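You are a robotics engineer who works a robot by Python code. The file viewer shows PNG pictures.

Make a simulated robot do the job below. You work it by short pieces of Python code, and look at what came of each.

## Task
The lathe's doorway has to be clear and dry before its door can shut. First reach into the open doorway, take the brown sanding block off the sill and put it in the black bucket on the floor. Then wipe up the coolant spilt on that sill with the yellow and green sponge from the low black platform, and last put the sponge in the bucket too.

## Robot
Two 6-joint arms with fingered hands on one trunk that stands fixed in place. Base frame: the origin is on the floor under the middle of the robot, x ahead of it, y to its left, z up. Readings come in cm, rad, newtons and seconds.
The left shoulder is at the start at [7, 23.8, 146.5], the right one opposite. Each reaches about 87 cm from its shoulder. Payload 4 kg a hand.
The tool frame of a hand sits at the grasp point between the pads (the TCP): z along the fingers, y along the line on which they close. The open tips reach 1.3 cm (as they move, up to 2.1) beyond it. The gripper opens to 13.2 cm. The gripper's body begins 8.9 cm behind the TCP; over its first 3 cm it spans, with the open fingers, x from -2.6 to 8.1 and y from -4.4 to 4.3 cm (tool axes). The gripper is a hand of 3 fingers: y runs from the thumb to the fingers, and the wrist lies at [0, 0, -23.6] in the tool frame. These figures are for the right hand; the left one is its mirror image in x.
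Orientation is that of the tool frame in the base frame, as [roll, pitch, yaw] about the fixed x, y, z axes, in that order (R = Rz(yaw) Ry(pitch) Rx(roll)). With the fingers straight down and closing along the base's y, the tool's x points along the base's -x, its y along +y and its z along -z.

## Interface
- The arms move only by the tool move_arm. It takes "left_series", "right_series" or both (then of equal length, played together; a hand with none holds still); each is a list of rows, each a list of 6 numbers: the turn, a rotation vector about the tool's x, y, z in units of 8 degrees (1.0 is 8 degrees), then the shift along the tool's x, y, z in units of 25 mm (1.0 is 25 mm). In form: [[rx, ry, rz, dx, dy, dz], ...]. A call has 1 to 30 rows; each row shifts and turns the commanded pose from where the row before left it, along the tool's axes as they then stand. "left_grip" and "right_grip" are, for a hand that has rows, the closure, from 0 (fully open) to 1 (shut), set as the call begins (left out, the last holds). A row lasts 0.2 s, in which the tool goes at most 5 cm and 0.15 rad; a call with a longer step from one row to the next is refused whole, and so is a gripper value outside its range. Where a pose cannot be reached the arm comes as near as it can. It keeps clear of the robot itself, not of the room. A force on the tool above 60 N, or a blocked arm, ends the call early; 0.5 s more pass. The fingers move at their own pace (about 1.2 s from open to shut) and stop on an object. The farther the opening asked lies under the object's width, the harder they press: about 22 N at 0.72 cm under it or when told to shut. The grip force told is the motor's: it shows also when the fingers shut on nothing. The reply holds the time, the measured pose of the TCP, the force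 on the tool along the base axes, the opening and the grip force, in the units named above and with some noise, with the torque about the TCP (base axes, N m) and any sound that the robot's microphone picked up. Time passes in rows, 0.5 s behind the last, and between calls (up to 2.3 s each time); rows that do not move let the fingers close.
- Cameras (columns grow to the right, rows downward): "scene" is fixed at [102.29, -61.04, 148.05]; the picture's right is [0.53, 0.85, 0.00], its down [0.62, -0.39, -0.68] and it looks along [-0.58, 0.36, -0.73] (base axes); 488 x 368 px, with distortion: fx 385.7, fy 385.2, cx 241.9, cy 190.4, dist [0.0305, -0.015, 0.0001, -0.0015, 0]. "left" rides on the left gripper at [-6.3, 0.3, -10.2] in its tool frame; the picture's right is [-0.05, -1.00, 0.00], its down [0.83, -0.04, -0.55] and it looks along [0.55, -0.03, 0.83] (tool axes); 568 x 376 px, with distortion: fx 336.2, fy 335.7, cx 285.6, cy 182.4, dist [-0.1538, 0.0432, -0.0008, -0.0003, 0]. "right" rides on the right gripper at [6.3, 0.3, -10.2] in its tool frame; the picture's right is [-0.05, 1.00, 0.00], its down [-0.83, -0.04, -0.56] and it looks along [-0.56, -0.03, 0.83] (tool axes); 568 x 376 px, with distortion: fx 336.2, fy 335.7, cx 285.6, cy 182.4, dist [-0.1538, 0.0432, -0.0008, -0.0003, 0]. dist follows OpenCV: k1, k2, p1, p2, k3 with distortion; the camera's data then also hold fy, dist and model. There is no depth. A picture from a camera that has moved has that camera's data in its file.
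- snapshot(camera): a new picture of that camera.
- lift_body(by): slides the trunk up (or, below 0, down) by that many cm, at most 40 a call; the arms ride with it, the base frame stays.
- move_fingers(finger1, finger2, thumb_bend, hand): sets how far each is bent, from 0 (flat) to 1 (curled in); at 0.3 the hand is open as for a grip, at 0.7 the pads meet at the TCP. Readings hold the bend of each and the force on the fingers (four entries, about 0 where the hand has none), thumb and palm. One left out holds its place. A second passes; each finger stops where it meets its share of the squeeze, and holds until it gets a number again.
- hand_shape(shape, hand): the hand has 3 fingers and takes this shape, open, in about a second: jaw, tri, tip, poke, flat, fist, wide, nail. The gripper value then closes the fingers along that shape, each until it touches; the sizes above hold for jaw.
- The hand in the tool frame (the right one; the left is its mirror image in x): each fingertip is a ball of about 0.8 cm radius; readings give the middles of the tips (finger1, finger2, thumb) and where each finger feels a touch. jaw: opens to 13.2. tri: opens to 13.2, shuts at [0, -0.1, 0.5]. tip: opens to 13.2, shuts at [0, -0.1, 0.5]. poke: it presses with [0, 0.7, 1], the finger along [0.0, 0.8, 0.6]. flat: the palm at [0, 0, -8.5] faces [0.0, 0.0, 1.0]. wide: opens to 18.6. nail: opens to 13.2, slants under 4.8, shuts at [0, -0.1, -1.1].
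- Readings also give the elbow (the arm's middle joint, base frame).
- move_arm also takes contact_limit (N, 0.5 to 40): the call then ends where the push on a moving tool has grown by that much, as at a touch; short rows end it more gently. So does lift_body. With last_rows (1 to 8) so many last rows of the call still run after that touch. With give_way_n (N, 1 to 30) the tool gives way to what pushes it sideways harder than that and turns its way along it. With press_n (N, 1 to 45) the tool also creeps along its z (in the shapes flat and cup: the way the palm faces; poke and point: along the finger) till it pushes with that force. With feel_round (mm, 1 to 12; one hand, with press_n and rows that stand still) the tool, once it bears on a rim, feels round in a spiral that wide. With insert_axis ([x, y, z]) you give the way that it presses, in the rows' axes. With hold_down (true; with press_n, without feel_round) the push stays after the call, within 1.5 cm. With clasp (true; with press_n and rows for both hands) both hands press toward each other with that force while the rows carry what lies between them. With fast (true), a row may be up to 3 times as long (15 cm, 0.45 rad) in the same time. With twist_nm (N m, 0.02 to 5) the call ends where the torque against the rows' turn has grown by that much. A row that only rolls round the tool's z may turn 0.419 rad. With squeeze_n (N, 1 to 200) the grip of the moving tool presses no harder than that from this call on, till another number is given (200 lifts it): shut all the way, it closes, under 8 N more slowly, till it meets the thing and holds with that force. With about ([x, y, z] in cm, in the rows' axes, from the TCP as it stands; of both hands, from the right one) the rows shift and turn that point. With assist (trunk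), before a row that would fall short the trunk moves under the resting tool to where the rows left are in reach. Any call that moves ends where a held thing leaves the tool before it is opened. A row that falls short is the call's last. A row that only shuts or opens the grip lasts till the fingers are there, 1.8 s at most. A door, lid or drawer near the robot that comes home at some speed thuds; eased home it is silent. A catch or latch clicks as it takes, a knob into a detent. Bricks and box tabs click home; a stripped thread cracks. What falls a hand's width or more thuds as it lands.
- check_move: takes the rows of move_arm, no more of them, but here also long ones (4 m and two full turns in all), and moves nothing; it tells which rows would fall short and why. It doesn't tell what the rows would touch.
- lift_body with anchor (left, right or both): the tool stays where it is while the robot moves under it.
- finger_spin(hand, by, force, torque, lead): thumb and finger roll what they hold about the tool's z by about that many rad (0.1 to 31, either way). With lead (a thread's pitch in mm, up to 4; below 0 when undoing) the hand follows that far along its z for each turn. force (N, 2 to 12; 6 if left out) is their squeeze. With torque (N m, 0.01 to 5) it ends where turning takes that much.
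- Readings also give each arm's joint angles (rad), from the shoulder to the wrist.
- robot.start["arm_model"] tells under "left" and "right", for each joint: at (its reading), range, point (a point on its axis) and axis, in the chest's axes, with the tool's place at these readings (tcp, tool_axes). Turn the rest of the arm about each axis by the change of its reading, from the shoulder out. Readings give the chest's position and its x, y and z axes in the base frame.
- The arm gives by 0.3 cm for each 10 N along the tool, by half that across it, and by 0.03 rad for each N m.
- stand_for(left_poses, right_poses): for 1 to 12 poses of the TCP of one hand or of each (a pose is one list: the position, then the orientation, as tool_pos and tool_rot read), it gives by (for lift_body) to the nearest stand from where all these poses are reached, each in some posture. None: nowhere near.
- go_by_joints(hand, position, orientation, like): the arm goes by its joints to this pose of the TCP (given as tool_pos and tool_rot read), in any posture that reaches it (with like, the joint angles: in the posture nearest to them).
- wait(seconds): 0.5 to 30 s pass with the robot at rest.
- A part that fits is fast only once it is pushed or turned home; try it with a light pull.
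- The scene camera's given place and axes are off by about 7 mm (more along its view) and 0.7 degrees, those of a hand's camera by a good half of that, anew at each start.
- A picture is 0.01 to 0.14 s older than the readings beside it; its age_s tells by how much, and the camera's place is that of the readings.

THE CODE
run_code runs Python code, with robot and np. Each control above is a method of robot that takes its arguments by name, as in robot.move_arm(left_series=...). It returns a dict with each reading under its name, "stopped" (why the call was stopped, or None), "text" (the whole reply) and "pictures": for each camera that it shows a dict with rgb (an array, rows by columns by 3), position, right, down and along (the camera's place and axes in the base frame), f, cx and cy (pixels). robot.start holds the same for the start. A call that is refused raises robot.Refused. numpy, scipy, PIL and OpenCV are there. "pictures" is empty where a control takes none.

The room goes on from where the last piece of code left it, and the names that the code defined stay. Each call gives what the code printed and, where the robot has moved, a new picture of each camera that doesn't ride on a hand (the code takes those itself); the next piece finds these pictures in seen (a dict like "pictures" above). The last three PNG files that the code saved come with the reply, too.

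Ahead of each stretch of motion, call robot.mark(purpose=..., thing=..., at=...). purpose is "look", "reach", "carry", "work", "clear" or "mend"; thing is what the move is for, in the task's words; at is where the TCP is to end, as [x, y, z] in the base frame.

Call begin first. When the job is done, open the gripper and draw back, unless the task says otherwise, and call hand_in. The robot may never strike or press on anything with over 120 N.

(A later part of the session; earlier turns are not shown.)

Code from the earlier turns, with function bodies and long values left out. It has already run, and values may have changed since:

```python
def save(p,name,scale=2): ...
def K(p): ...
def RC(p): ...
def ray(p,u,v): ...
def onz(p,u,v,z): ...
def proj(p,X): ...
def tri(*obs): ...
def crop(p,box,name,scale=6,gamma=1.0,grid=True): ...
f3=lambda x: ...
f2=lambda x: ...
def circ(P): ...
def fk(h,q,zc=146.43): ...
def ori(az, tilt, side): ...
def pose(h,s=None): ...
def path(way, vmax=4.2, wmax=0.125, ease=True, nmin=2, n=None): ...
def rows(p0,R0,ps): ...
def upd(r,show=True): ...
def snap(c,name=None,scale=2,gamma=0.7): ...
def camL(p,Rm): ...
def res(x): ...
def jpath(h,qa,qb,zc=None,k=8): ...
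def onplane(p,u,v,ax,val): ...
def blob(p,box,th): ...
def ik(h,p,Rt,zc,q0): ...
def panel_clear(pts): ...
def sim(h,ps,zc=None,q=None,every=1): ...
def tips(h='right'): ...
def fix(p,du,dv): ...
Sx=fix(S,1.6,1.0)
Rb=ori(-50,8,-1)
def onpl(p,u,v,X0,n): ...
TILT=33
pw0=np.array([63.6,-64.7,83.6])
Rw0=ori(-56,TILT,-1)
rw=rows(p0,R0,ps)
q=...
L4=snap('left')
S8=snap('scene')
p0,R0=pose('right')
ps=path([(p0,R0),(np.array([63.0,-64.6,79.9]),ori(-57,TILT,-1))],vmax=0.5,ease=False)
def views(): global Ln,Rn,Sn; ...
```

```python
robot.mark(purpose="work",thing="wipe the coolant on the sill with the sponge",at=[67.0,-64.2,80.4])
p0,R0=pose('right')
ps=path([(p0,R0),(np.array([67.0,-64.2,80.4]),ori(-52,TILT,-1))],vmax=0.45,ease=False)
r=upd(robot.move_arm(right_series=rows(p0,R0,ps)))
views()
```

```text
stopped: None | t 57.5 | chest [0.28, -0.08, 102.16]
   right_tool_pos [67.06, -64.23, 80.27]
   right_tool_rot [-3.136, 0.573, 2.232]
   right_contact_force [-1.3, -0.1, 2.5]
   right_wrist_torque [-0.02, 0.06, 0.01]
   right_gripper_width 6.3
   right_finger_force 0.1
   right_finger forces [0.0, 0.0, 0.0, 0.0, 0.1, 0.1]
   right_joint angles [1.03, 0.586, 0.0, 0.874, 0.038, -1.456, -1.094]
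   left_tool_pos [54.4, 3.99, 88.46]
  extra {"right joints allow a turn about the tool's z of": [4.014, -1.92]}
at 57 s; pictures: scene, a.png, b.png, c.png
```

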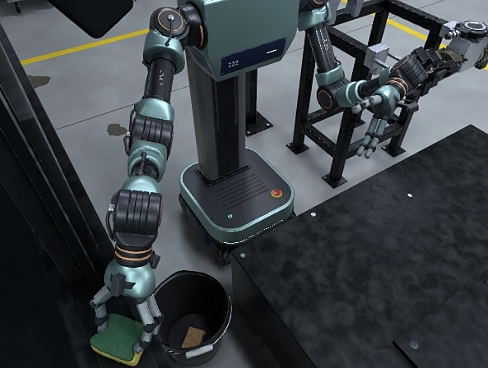

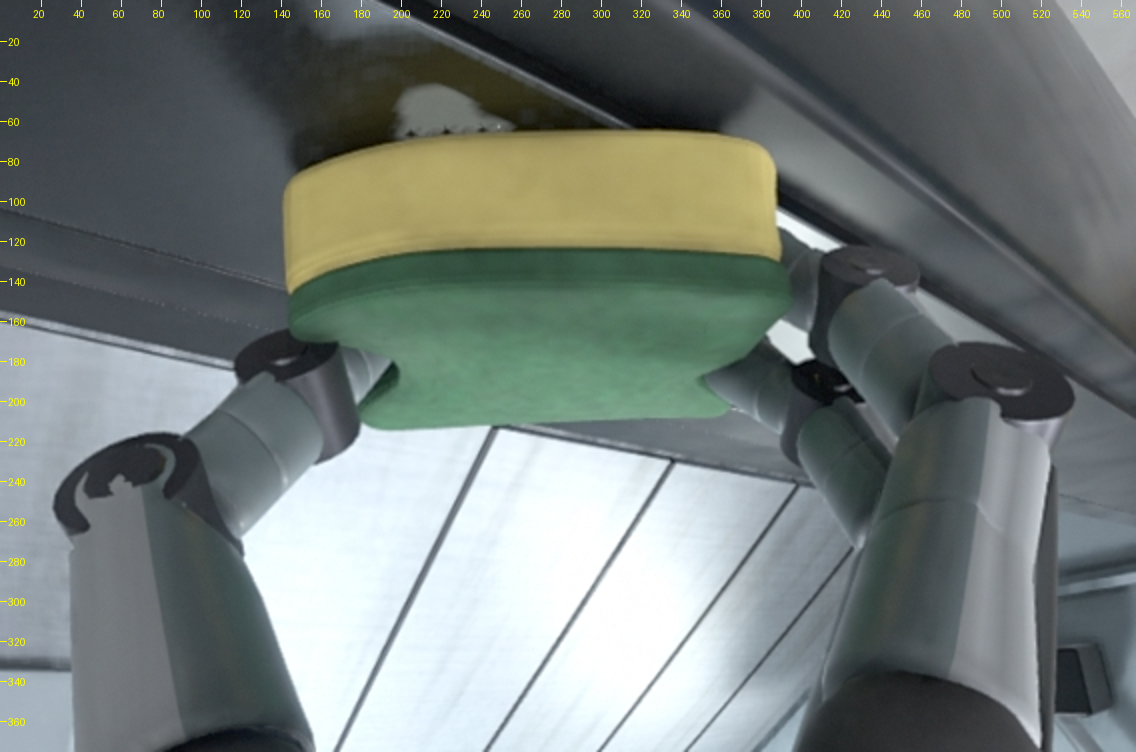

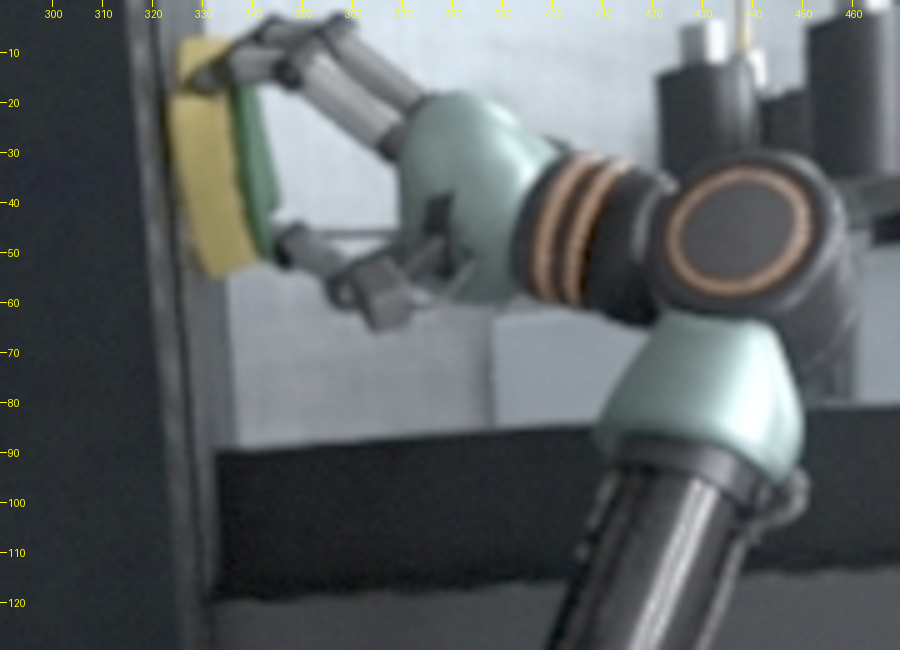

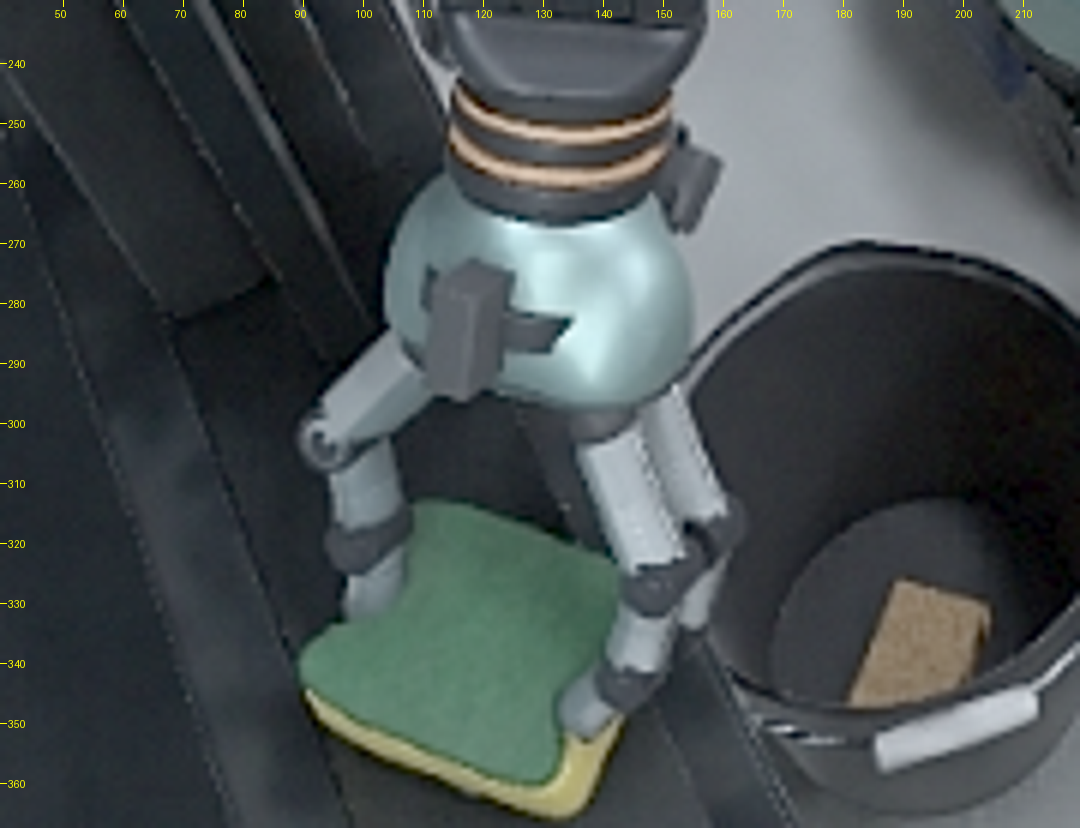

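```python
print([onz(Rn,*uv,78.1).round(1) for uv in [(197,66),(200,48),(220,41),(256,63)]],onz(Sx,118,362,78.1).round(1))
robot.mark(purpose="work",thing="wipe the coolant on the sill with the sponge",at=[70.5,-64.9,80.2])
p0,R0=pose('right')
ps=path([(p0,R0),(np.array([70.5,-64.9,80.2]),ori(-46,TILT,-1))],vmax=0.45,ease=False)
r=upd(robot.move_arm(right_series=rows(p0,R0,ps)))
views()
```

```text
[array([ 63.1, -63.3,  78.1]), array([ 62.8, -62.5,  78.1]), array([ 63.2, -62. ,  78.1]), array([ 64.5, -62.2,  78.1])] [ 69.9 -66.5  78.1]
stopped: None | t 59.4 | chest [0.29, -0.08, 102.16]
   right_tool_pos [70.42, -64.82, 80.39]
   right_tool_rot [3.135, 0.574, 2.335]
   right_contact_force [-1.8, -0.6, 2.5]
   right_wrist_torque [-0.05, 0.06, -0.02]
   right_gripper_width 6.3
   right_finger_force 0.5
   right_finger forces [0.0, 0.0, 0.1, 0.0, 0.0, 0.0]
   right_joint angles [1.225, 0.552, 0.0, 0.541, 0.007, -1.26, -1.239]
   left_tool_pos [54.41, 3.99, 88.46]
  extra {"right joints allow a turn about the tool's z of": [4.189, -1.745]}
at 59 s; pictures: scene, a.png, b.png, c.png
```

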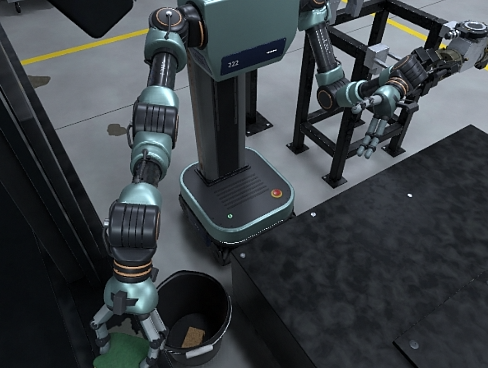

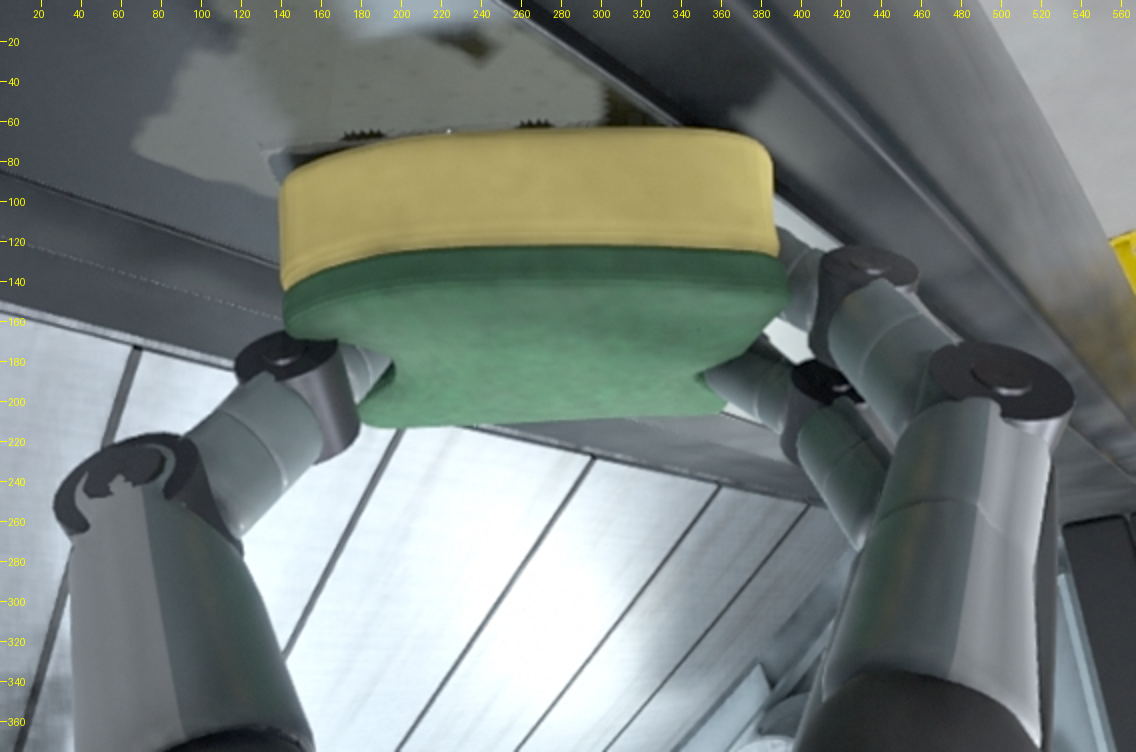

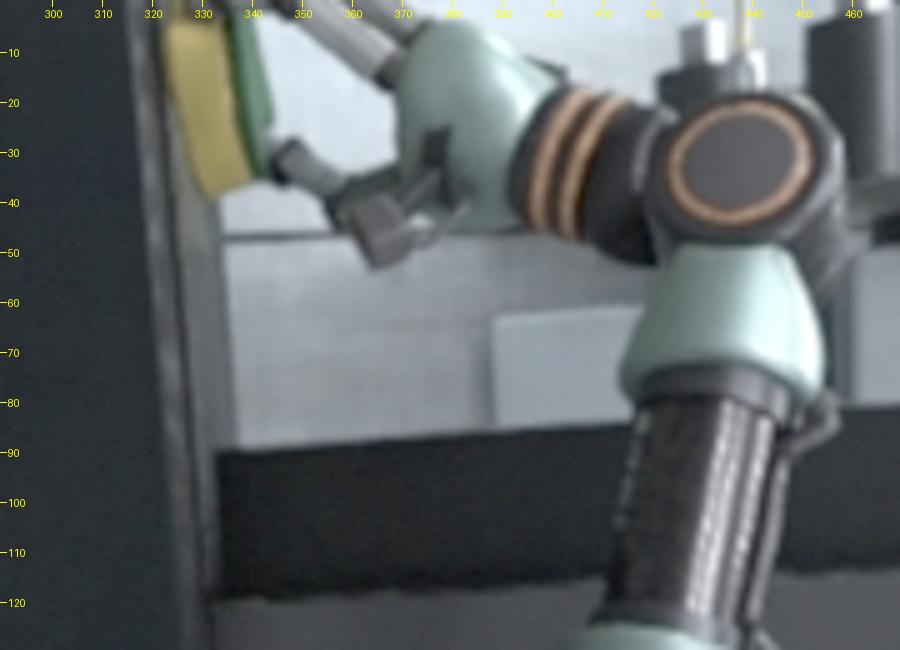

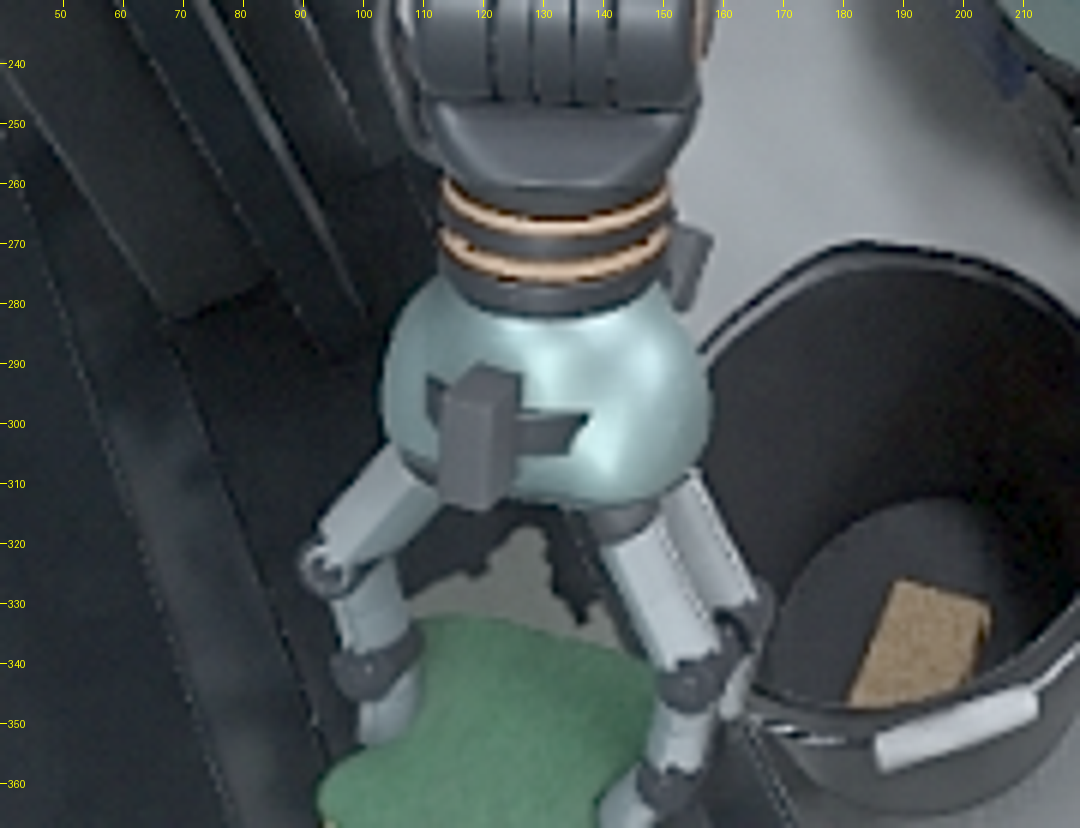

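```python
print('film',[onz(Rn,*uv,78.1).round(1)[:2] for uv in [(66,72),(100,28),(135,96),(130,5),(250,8),(300,45),(300,62)]],[onz(Sx,*uv,78.1).round(1)[:2] for uv in [(126,317),(108,330),(142,337)]])
print('knuckle',tri((Sx,85,284),(fix(L4,4.3,0),359,77)))
robot.mark(purpose="work",thing="wipe the coolant on the sill with the sponge",at=[62.7,-63.6,80.1])
p0,R0=pose('right')
ps=path([(p0,R0),(np.array([69.5,-63.5,80.1]),ori(-47,TILT,-1)),(np.array([62.7,-63.5,80.1]),ori(-55,TILT,-1))],vmax=0.6,ease=False)
r=upd(robot.move_arm(right_series=rows(p0,R0,ps)))
views()
```

```text
film [array([ 63.2, -66.8]), array([ 63.6, -64.4]), array([ 65.4, -66.7]), array([ 64. , -63.2]), array([ 66.4, -61.5]), array([ 68.3, -61.6]), array([ 68.7, -62.1])] [array([ 62.7, -62.5]), array([ 63.4, -66.1]), array([ 68. , -61.3])]
knuckle (array([ 55.94, -66.44,  83.74]), [0.17, 0.17])
stopped: None | t 62.8 | chest [0.29, -0.09, 102.16]
   right_tool_pos [62.91, -63.44, 80.05]
   right_tool_rot [3.134, 0.585, 2.185]
   right_contact_force [2.4, 0.6, 3.2]
   right_wrist_torque [0.0, -0.03, -0.02]
   right_gripper_width 6.34
   right_finger_force 0.3
   right_finger forces [0.1, 0.0, 0.1, 0.1, 0.0, 0.0]
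   right_joint angles [0.82, 0.67, 0.0, 1.183, 0.152, -1.583, -0.979]
   left_tool_pos [54.41, 3.99, 88.45]
  extra {"right joints allow a turn about the tool's z of": [3.84, -1.92]}
at 63 s; pictures: scene, a.png, b.png, c.png
```

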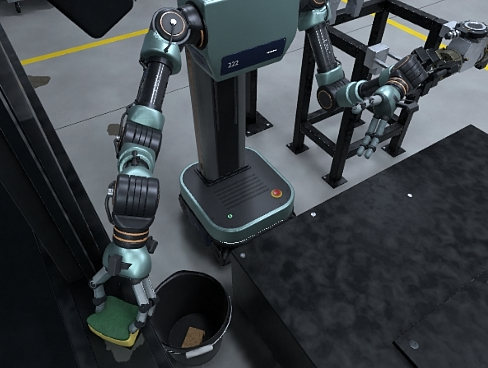

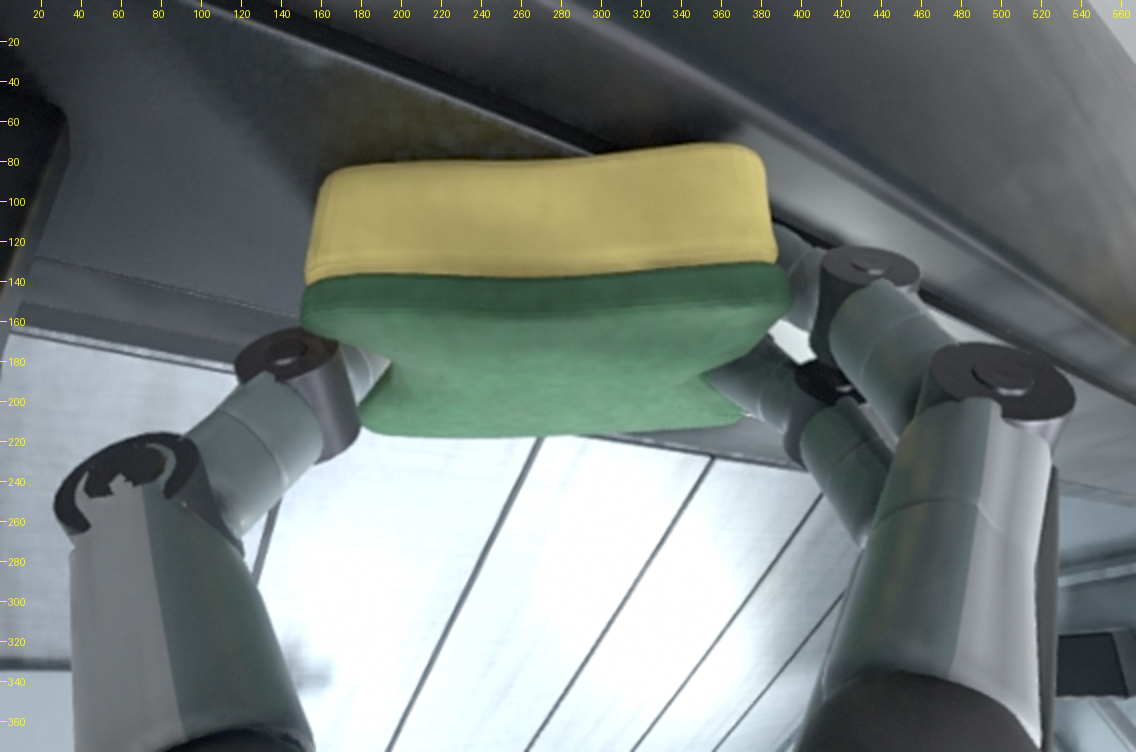

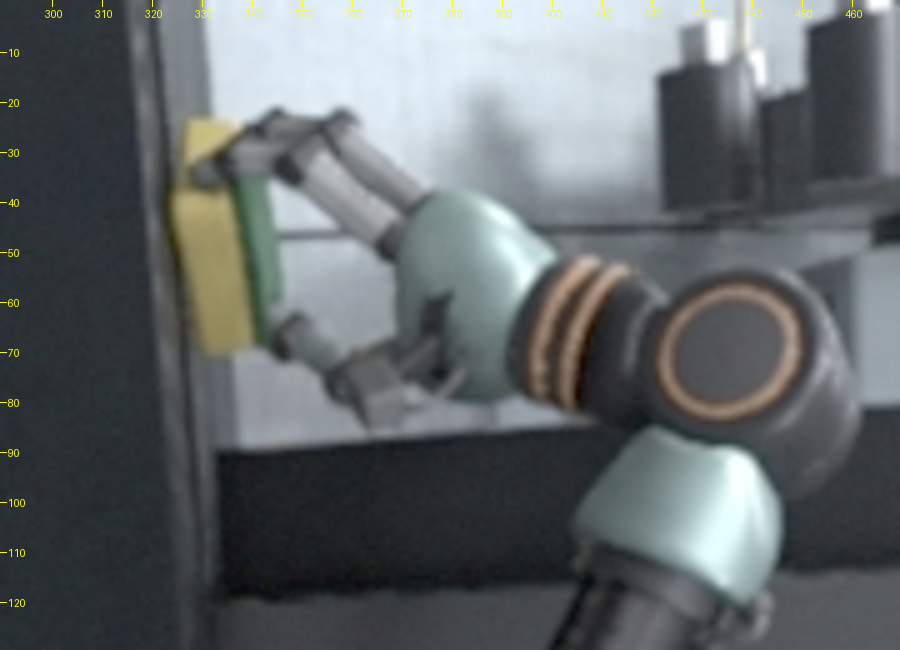

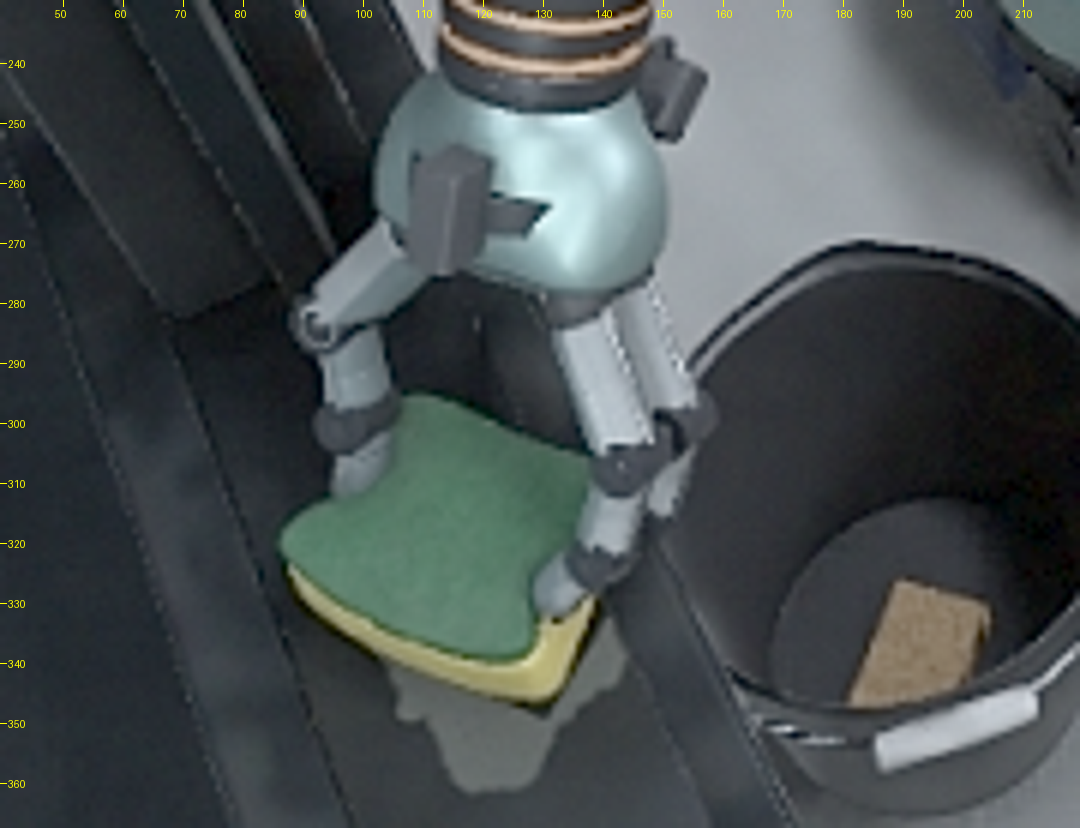

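```python
def filmval(n=4):
    a=np.mean([snap('scene')['rgb'].astype(float) for i in range(n)],0)
    f=lambda u,v:a[v-1:v+2,u-1:u+2].mean((0,1)).round(1)
    print('film',f(121,356),f(117,351),f(139,340),'dry',f(136,356),f(105,358),f(125,365));return a
A1=filmval()
robot.mark(purpose="work",thing="wipe the coolant on the sill with the sponge",at=[62.8,-63.6,80.05])
p0,R0=pose('right')
ps=path([(p0,R0),(np.array([63.8,-65.0,80.05]),ori(-55,TILT,-1)),(np.array([70.7,-65.2,80.05]),ori(-45,TILT,-1))],vmax=0.7,ease=False)
ps+=path([ps[-1],(np.array([70.0,-63.6,80.05]),ori(-46,TILT,-1)),(np.array([62.8,-63.5,80.05]),ori(-55,TILT,-1))],vmax=0.7,ease=False)
print(len(ps))
r=upd(robot.move_arm(right_series=rows(p0,R0,ps)))
views();A2=filmval()
```

```text
film [55.7 61.4 60.3] [53.  58.2 56.9] [55.9 61.3 59.5] dry [22.2 25.5 26.9] [21.  24.1 26.6] [24.8 28.4 31.8]
26
stopped: None | t 68.3 | chest [0.28, -0.0, 102.17]
   right_tool_pos [62.82, -63.41, 79.86]
   right_tool_rot [-3.13, 0.576, 2.185]
   right_contact_force [1.9, -1.1, 4.1]
   right_wrist_torque [-0.02, -0.1, 0.04]
   right_gripper_width 6.34
   right_finger_force 0.6
   right_finger forces [0.0, 0.0, 0.1, 0.0, 0.0, 0.1]
   right_joint angles [0.834, 0.66, 0.0, 1.166, 0.126, -1.597, -0.981]
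   left_tool_pos [54.48, 3.95, 88.4]
  extra {"right joints allow a turn about the tool's z of": [3.84, -1.92]}
film [41.1 46.1 45.9] [40.1 44.3 44.3] [41.8 46.2 44.9] dry [21.9 25.3 26.8] [21.1 24.1 26.6] [24.9 28.5 31.5]
at 68 s; pictures: scene, a.png, b.png, c.png
```

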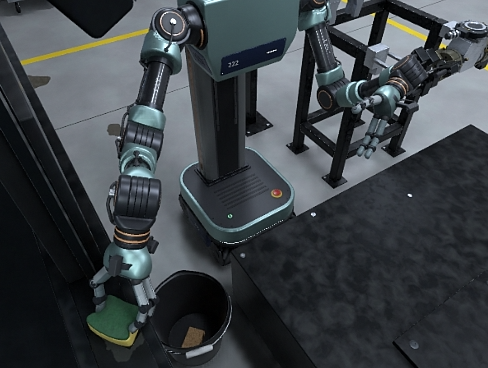

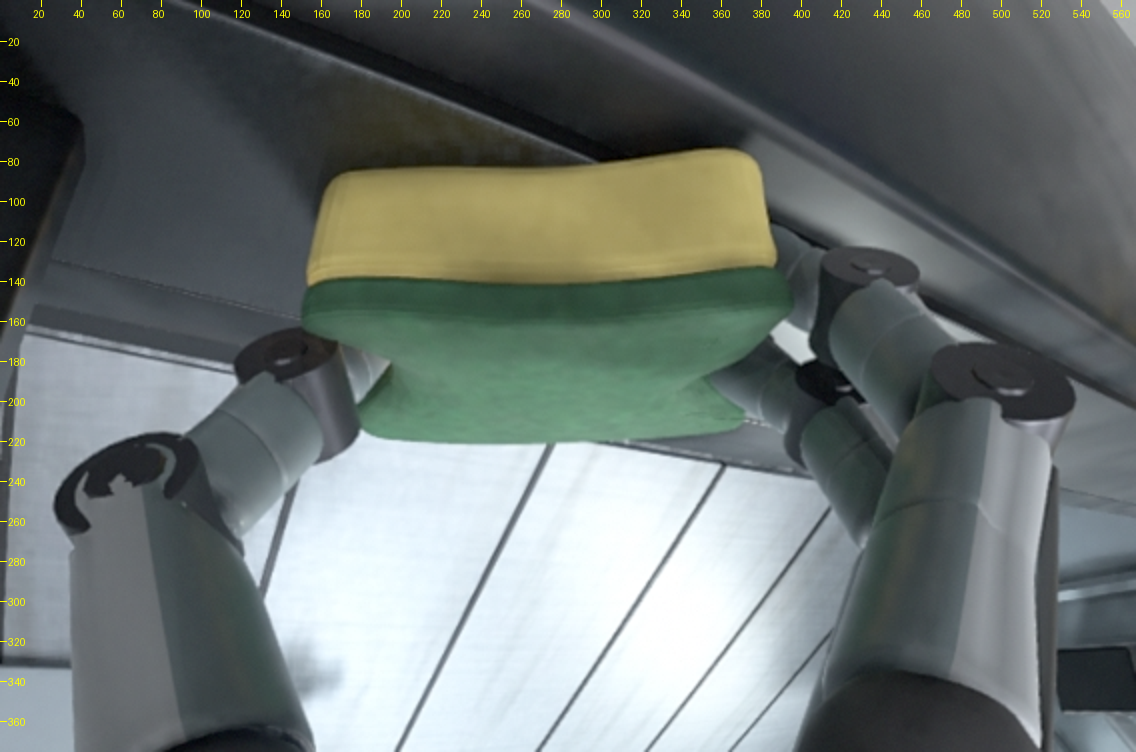

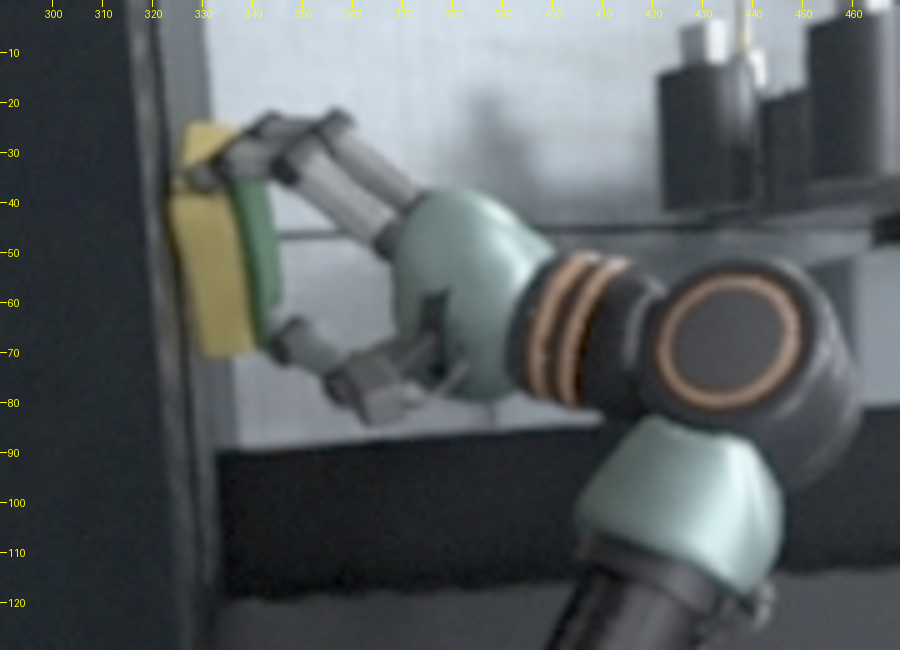

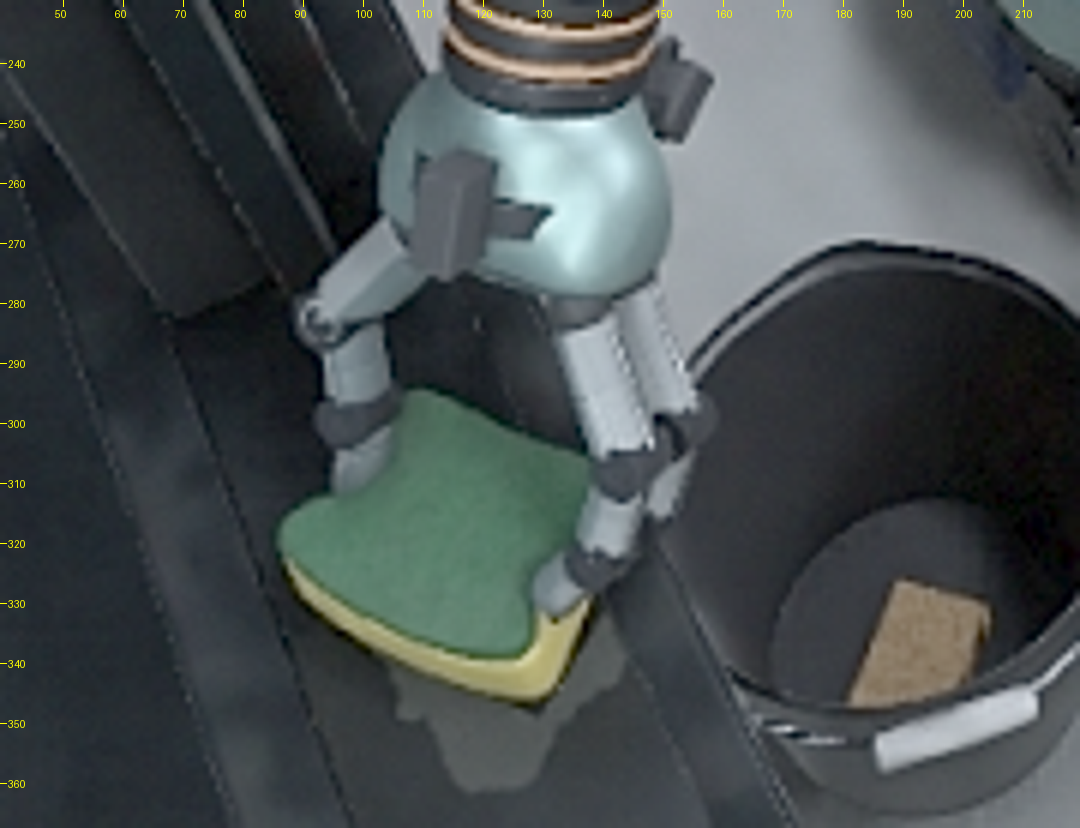

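```python
r=upd(robot.wait(seconds=3));print(r['right_mean force'])
A3=filmval();Sn=snap('scene');crop(Sn,(40,230,220,368),'c.png',6,0.5)
```

```text
stopped: None | t 71.3 | chest [0.28, -0.01, 102.17]
   right_tool_pos [62.81, -63.42, 79.85]
   right_tool_rot [-3.129, 0.577, 2.182]
   right_contact_force [0.8, -0.2, 4.2]
   right_wrist_torque [0.0, -0.05, 0.03]
   right_gripper_width 6.36
   right_finger_force 0.5
   right_finger forces [0.0, 0.1, 0.0, 0.1, 0.1, 0.1]
   right_joint angles [0.836, 0.66, 0.0, 1.166, 0.126, -1.599, -0.981]
   left_tool_pos [54.48, 3.94, 88.41]
  extra {'left_mean force': [0.03, 0.03, 0.11], 'right_mean force': [1.93, -0.07, 4.39]}
[1.93, -0.07, 4.39]
film [36.7 40.7 41.2] [33.7 37.5 37.6] [35.7 39.8 39.3] dry [22.  25.2 26.8] [21.2 24.7 26.8] [24.5 28.6 32. ]
at 71 s; pictures: scene, c.png
```

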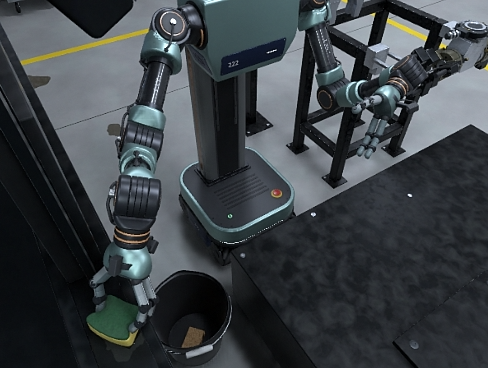

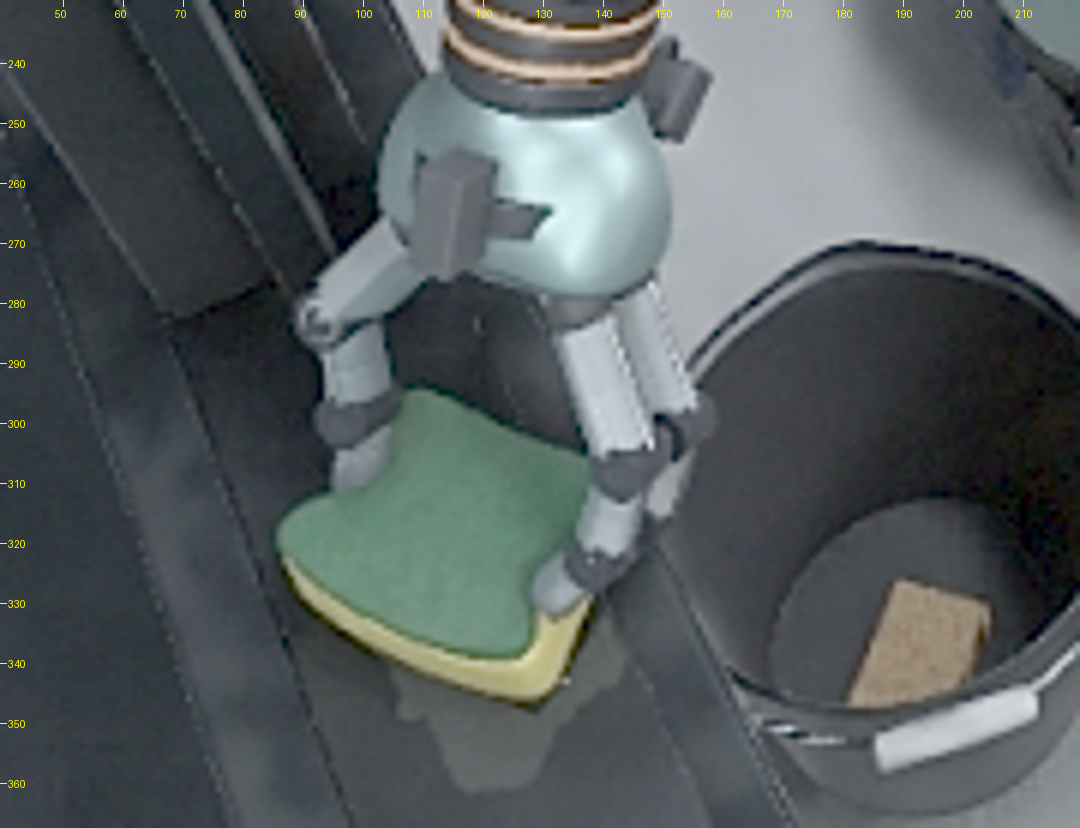

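```python
def avg(c,n=6):
    ps_=[snap(c) for i in range(n)];p=dict(ps_[0]);p['rgb']=np.mean([x['rgb'].astype(float) for x in ps_],0);return p
Sa=avg('scene');crop(Sa,(95,315,160,368),'a.png',16,0.5)
Ra=avg('right');crop(Ra,(340,60,480,200),'b.png',7,0.8)
print(proj(Ra,[onz(Sx,134,343,78.1)]),onz(Sx,134,343,78.1))
```

```text
[[392.49146507 156.75462616]] [ 68.22111855 -62.97119276  78.1       ]
at 71 s; pictures: a.png, b.png
```

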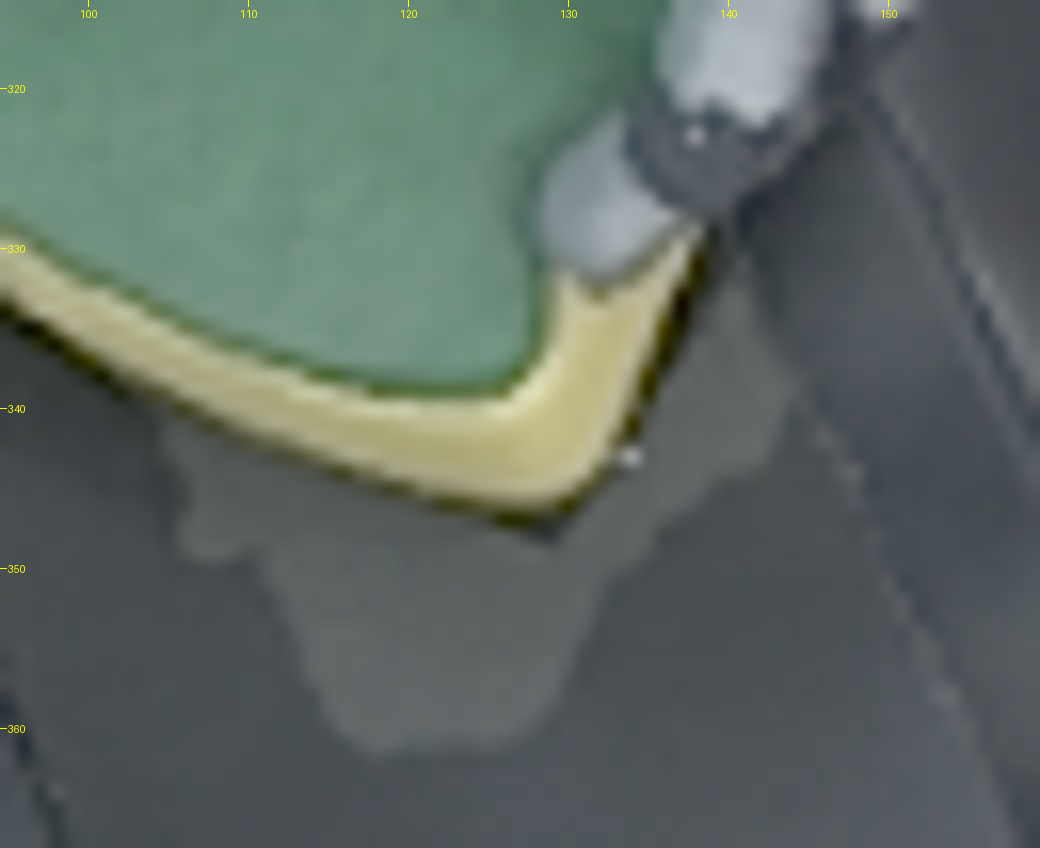

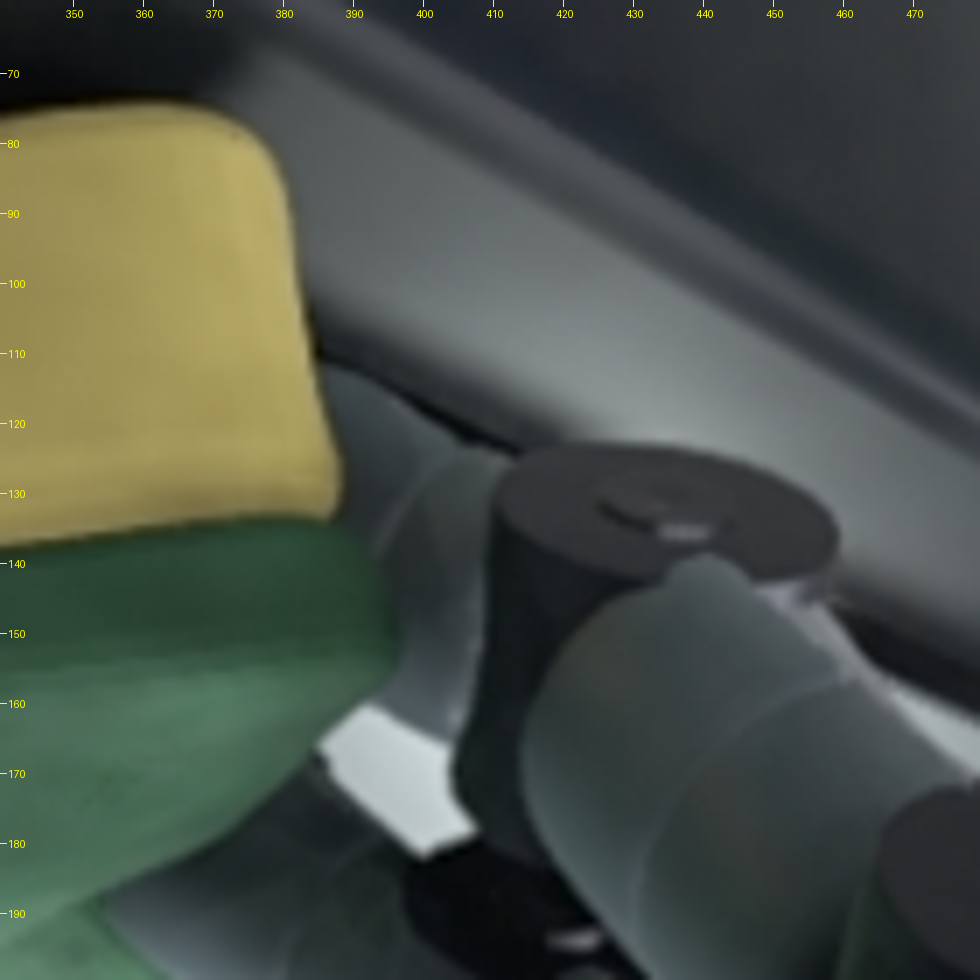

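```python
robot.mark(purpose="carry",thing="yellow and green sponge to the black bucket",at=[40.5,-43.5,8.0])
p0,R0=pose('right')
ps=path([(p0,R0),(p0+[0.2,0.6,4.0],R0),(np.array([61.5,-55.5,84.6]),ori(-54,TILT,-1)),(np.array([59,-49.5,83.5]),ori(-52,TILT,-1))],vmax=2.6)
sim('right',ps,every=3)
r=upd(robot.move_arm(right_series=rows(p0,R0,ps)))
Ra=avg('right');crop(Ra,(0,0,568,376),'a.png',2,0.7)
Sa=avg('scene');crop(Sa,(60,260,200,368),'b.png',8,0.5)
La=avg('left');crop(La,(290,0,400,110),'c.png',8,0.6)
```

```text
0 [ 62.9 -63.4  80.9] q [ 0.86  0.65  1.15  0.11 -1.61 -0.99] err 0.00 elb [ 28. -43.  88.] wr [ 56. -53. 101.] panel 18
3 [ 62.4 -59.1  84.5] q [ 0.86  0.61  1.31  0.09 -1.76 -0.97] err 0.00 elb [ 29. -42.  87.] wr [ 55. -49. 104.] panel 18
6 [ 60.3 -52.2  84.2] q [ 0.75  0.55  1.58  0.07 -1.92 -0.9 ] err 0.00 elb [ 28. -40.  84.] wr [ 53. -42. 104.] panel 18
8 [ 59.  -49.5  83.5] q [ 0.69  0.52  1.69  0.06 -1.97 -0.88] err 0.00 elb [ 27. -40.  83.] wr [ 51. -39. 103.] panel 18
stopped: None | t 73.5 | chest [0.29, -0.03, 102.17]
   right_tool_pos [58.94, -49.54, 83.56]
   right_tool_rot [3.139, 0.572, 2.236]
   right_contact_force [0.0, 0.0, -0.3]
   right_wrist_torque [-0.01, -0.03, -0.03]
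   right_gripper_width 6.1
   right_finger_force 0.4
   right_finger forces [0.0, 0.0, 0.0, 0.1, 0.1, 0.1]
   right_joint angles [0.686, 0.534, 0.0, 1.703, 0.08, -1.976, -0.873]
   left_tool_pos [54.49, 3.92, 88.41]
  extra {"right joints allow a turn about the tool's z of": [3.84, -2.094]}
at 74 s; pictures: scene, a.png, b.png, c.png
```

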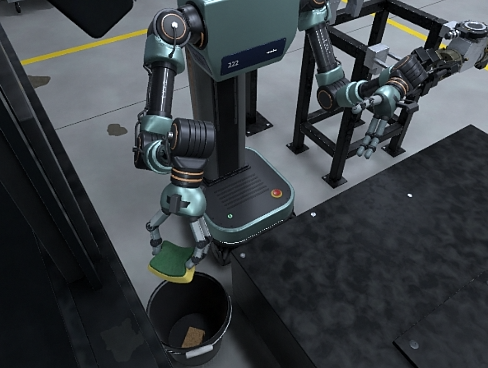

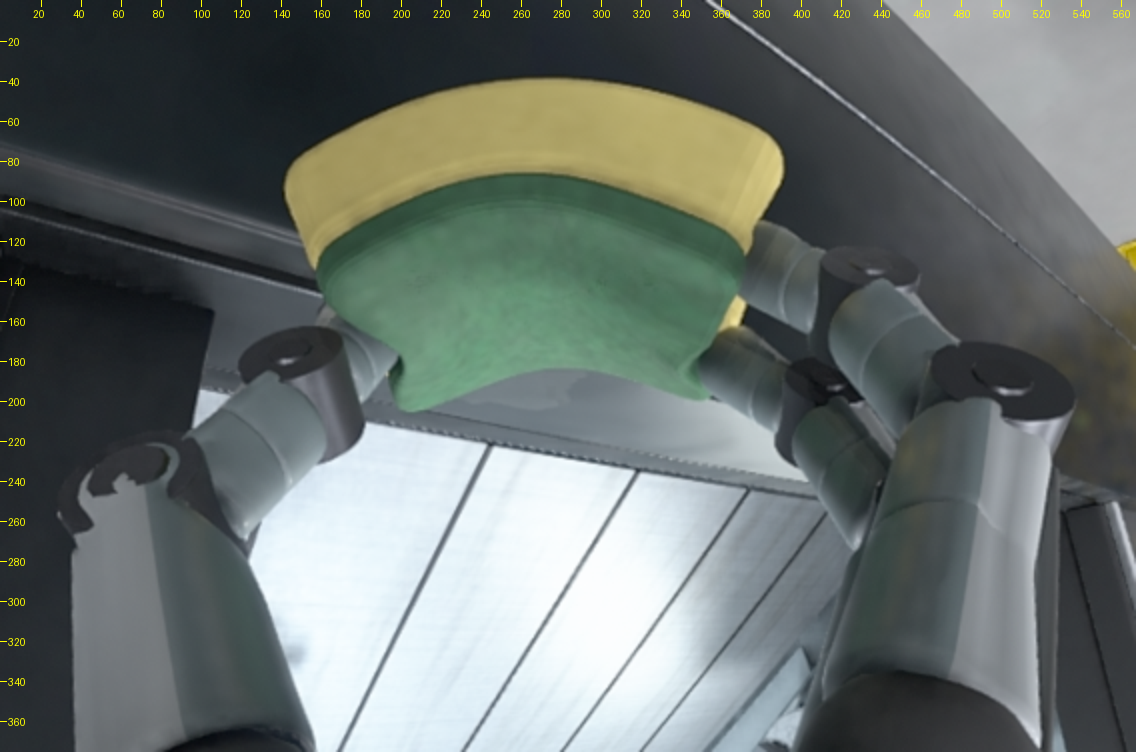

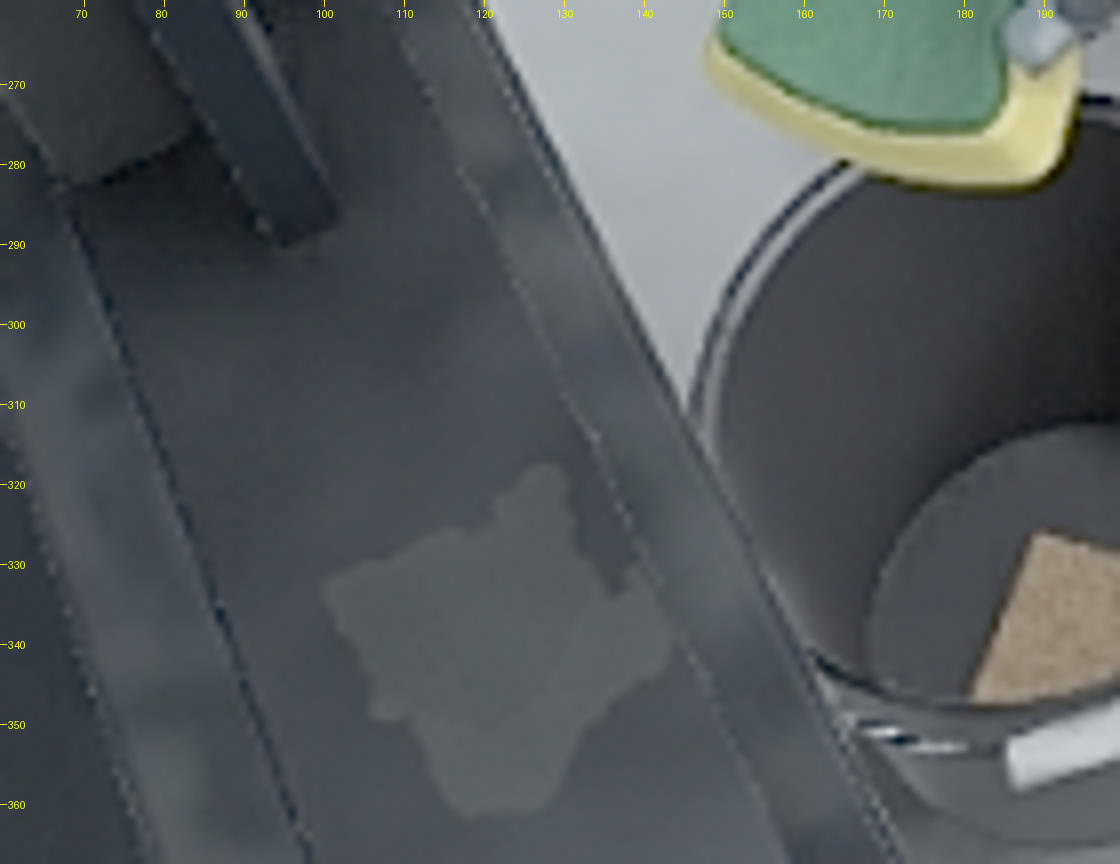

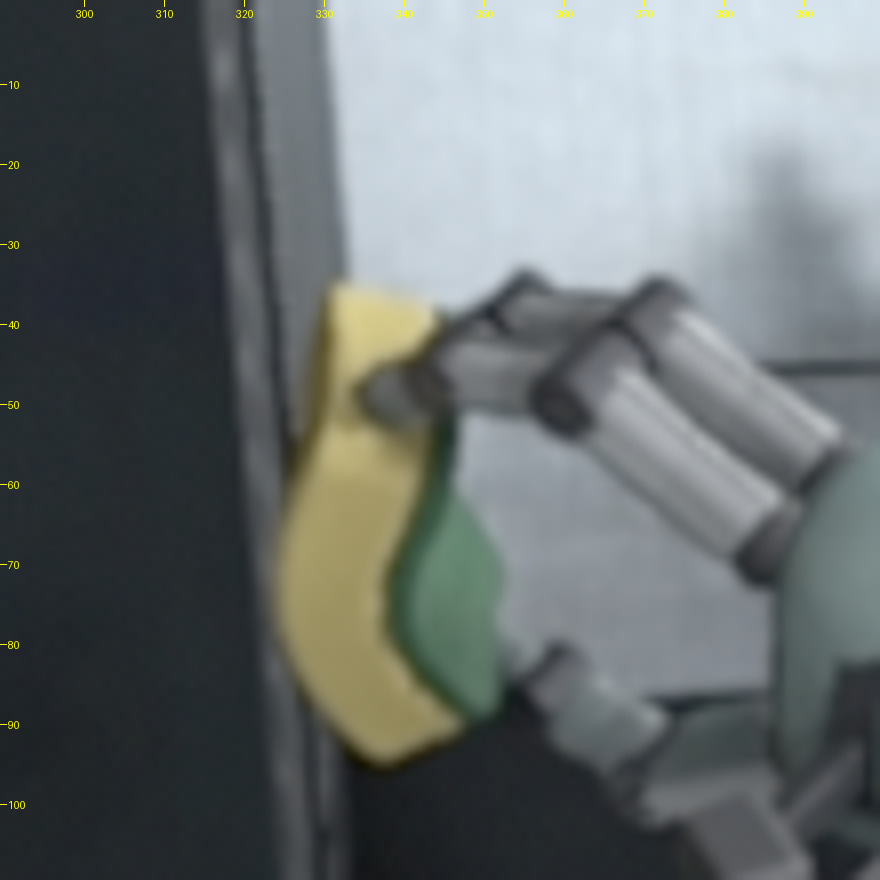

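```python
robot.mark(purpose="carry",thing="yellow and green sponge to the black bucket",at=[42.4,-45.7,7.7])
p0,R0=pose('right')
ps=path([(p0,R0),(np.array([53,-46.5,70.]),ori(-51,24,-1)),(np.array([44,-45.7,50.]),ori(-50,11,-1)),(np.array([42.4,-45.7,38.]),Rb)],vmax=3.8)
sim('right',ps,every=3)
rw=rows(p0,R0,ps);c=robot.check_move(right_series=rw)['text'];print(c)
if c.startswith('every'):
    r=upd(robot.move_arm(right_series=rw))
    Ra=snap('right','a.png',2,0.7)
    A4=filmval();Sa=avg('scene');crop(Sa,(60,240,240,368),'b.png',6,0.5)
```

```text
0 [ 58.3 -49.1  82.1] q [ 0.65  0.53  1.71  0.1  -1.97 -0.85] err 0.00 elb [ 26. -40.  82.] wr [ 51. -39. 102.] panel 18
3 [ 54.3 -46.8  72.9] q [ 0.4   0.57  1.8   0.23 -1.89 -0.71] err 0.00 elb [ 20. -41.  79.] wr [ 48. -39.  94.] panel 18
6 [ 49.5 -46.1  63.2] q [ 0.16  0.62  1.8   0.36 -1.73 -0.62] err 0.00 elb [ 14. -42.  77.] wr [ 45. -40.  85.] panel 18
9 [ 44.9 -45.7  53.3] q [-0.01  0.61  1.69  0.43 -1.53 -0.63] err 0.00 elb [ 10. -42.  76.] wr [ 41. -42.  76.] panel 18
12 [ 42.8 -45.7  42.7] q [-0.    0.48  1.38  0.38 -1.29 -0.76] err 0.00 elb [ 10. -39.  74.] wr [ 40. -43.  66.] panel 18
14 [ 42.4 -45.7  38. ] q [ 0.05  0.43  1.18  0.35 -1.17 -0.83] err 0.00 elb [ 12. -37.  73.] wr [ 40. -43.  61.] panel 18
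every row is in reach
right fingertips at the last pose, as now bent (base frame): [[44.7, -42.3, 37.3], [45.9, -44.4, 37.6], [39.2, -48.4, 37.5]]
stopped: None | t 76.9 | chest [0.24, -0.03, 102.17]
   right_tool_pos [42.43, -45.77, 37.95]
   right_tool_rot [3.139, 0.135, 2.269]
   right_contact_force [-0.3, -0.1, 0.0]
   right_wrist_torque [0.0, -0.01, 0.01]
   right_gripper_width 6.09
   right_finger_force 0.5
   right_finger forces [0.0, 0.1, 0.0, 0.1, 0.1, 0.1]
   right_joint angles [0.051, 0.431, 0.0, 1.187, 0.356, -1.169, -0.827]
   left_tool_pos [54.49, 3.92, 88.4]
  extra {"right joints allow a turn about the tool's z of": [3.84, -2.094]}
film [29.3 33.2 36.2] [27.8 31.8 34.6] [28.9 33.1 35.8] dry [23.6 27.  31. ] [22.4 26.7 30.6] [27.2 31.7 36.1]
at 77 s; pictures: scene, a.png, b.png
```

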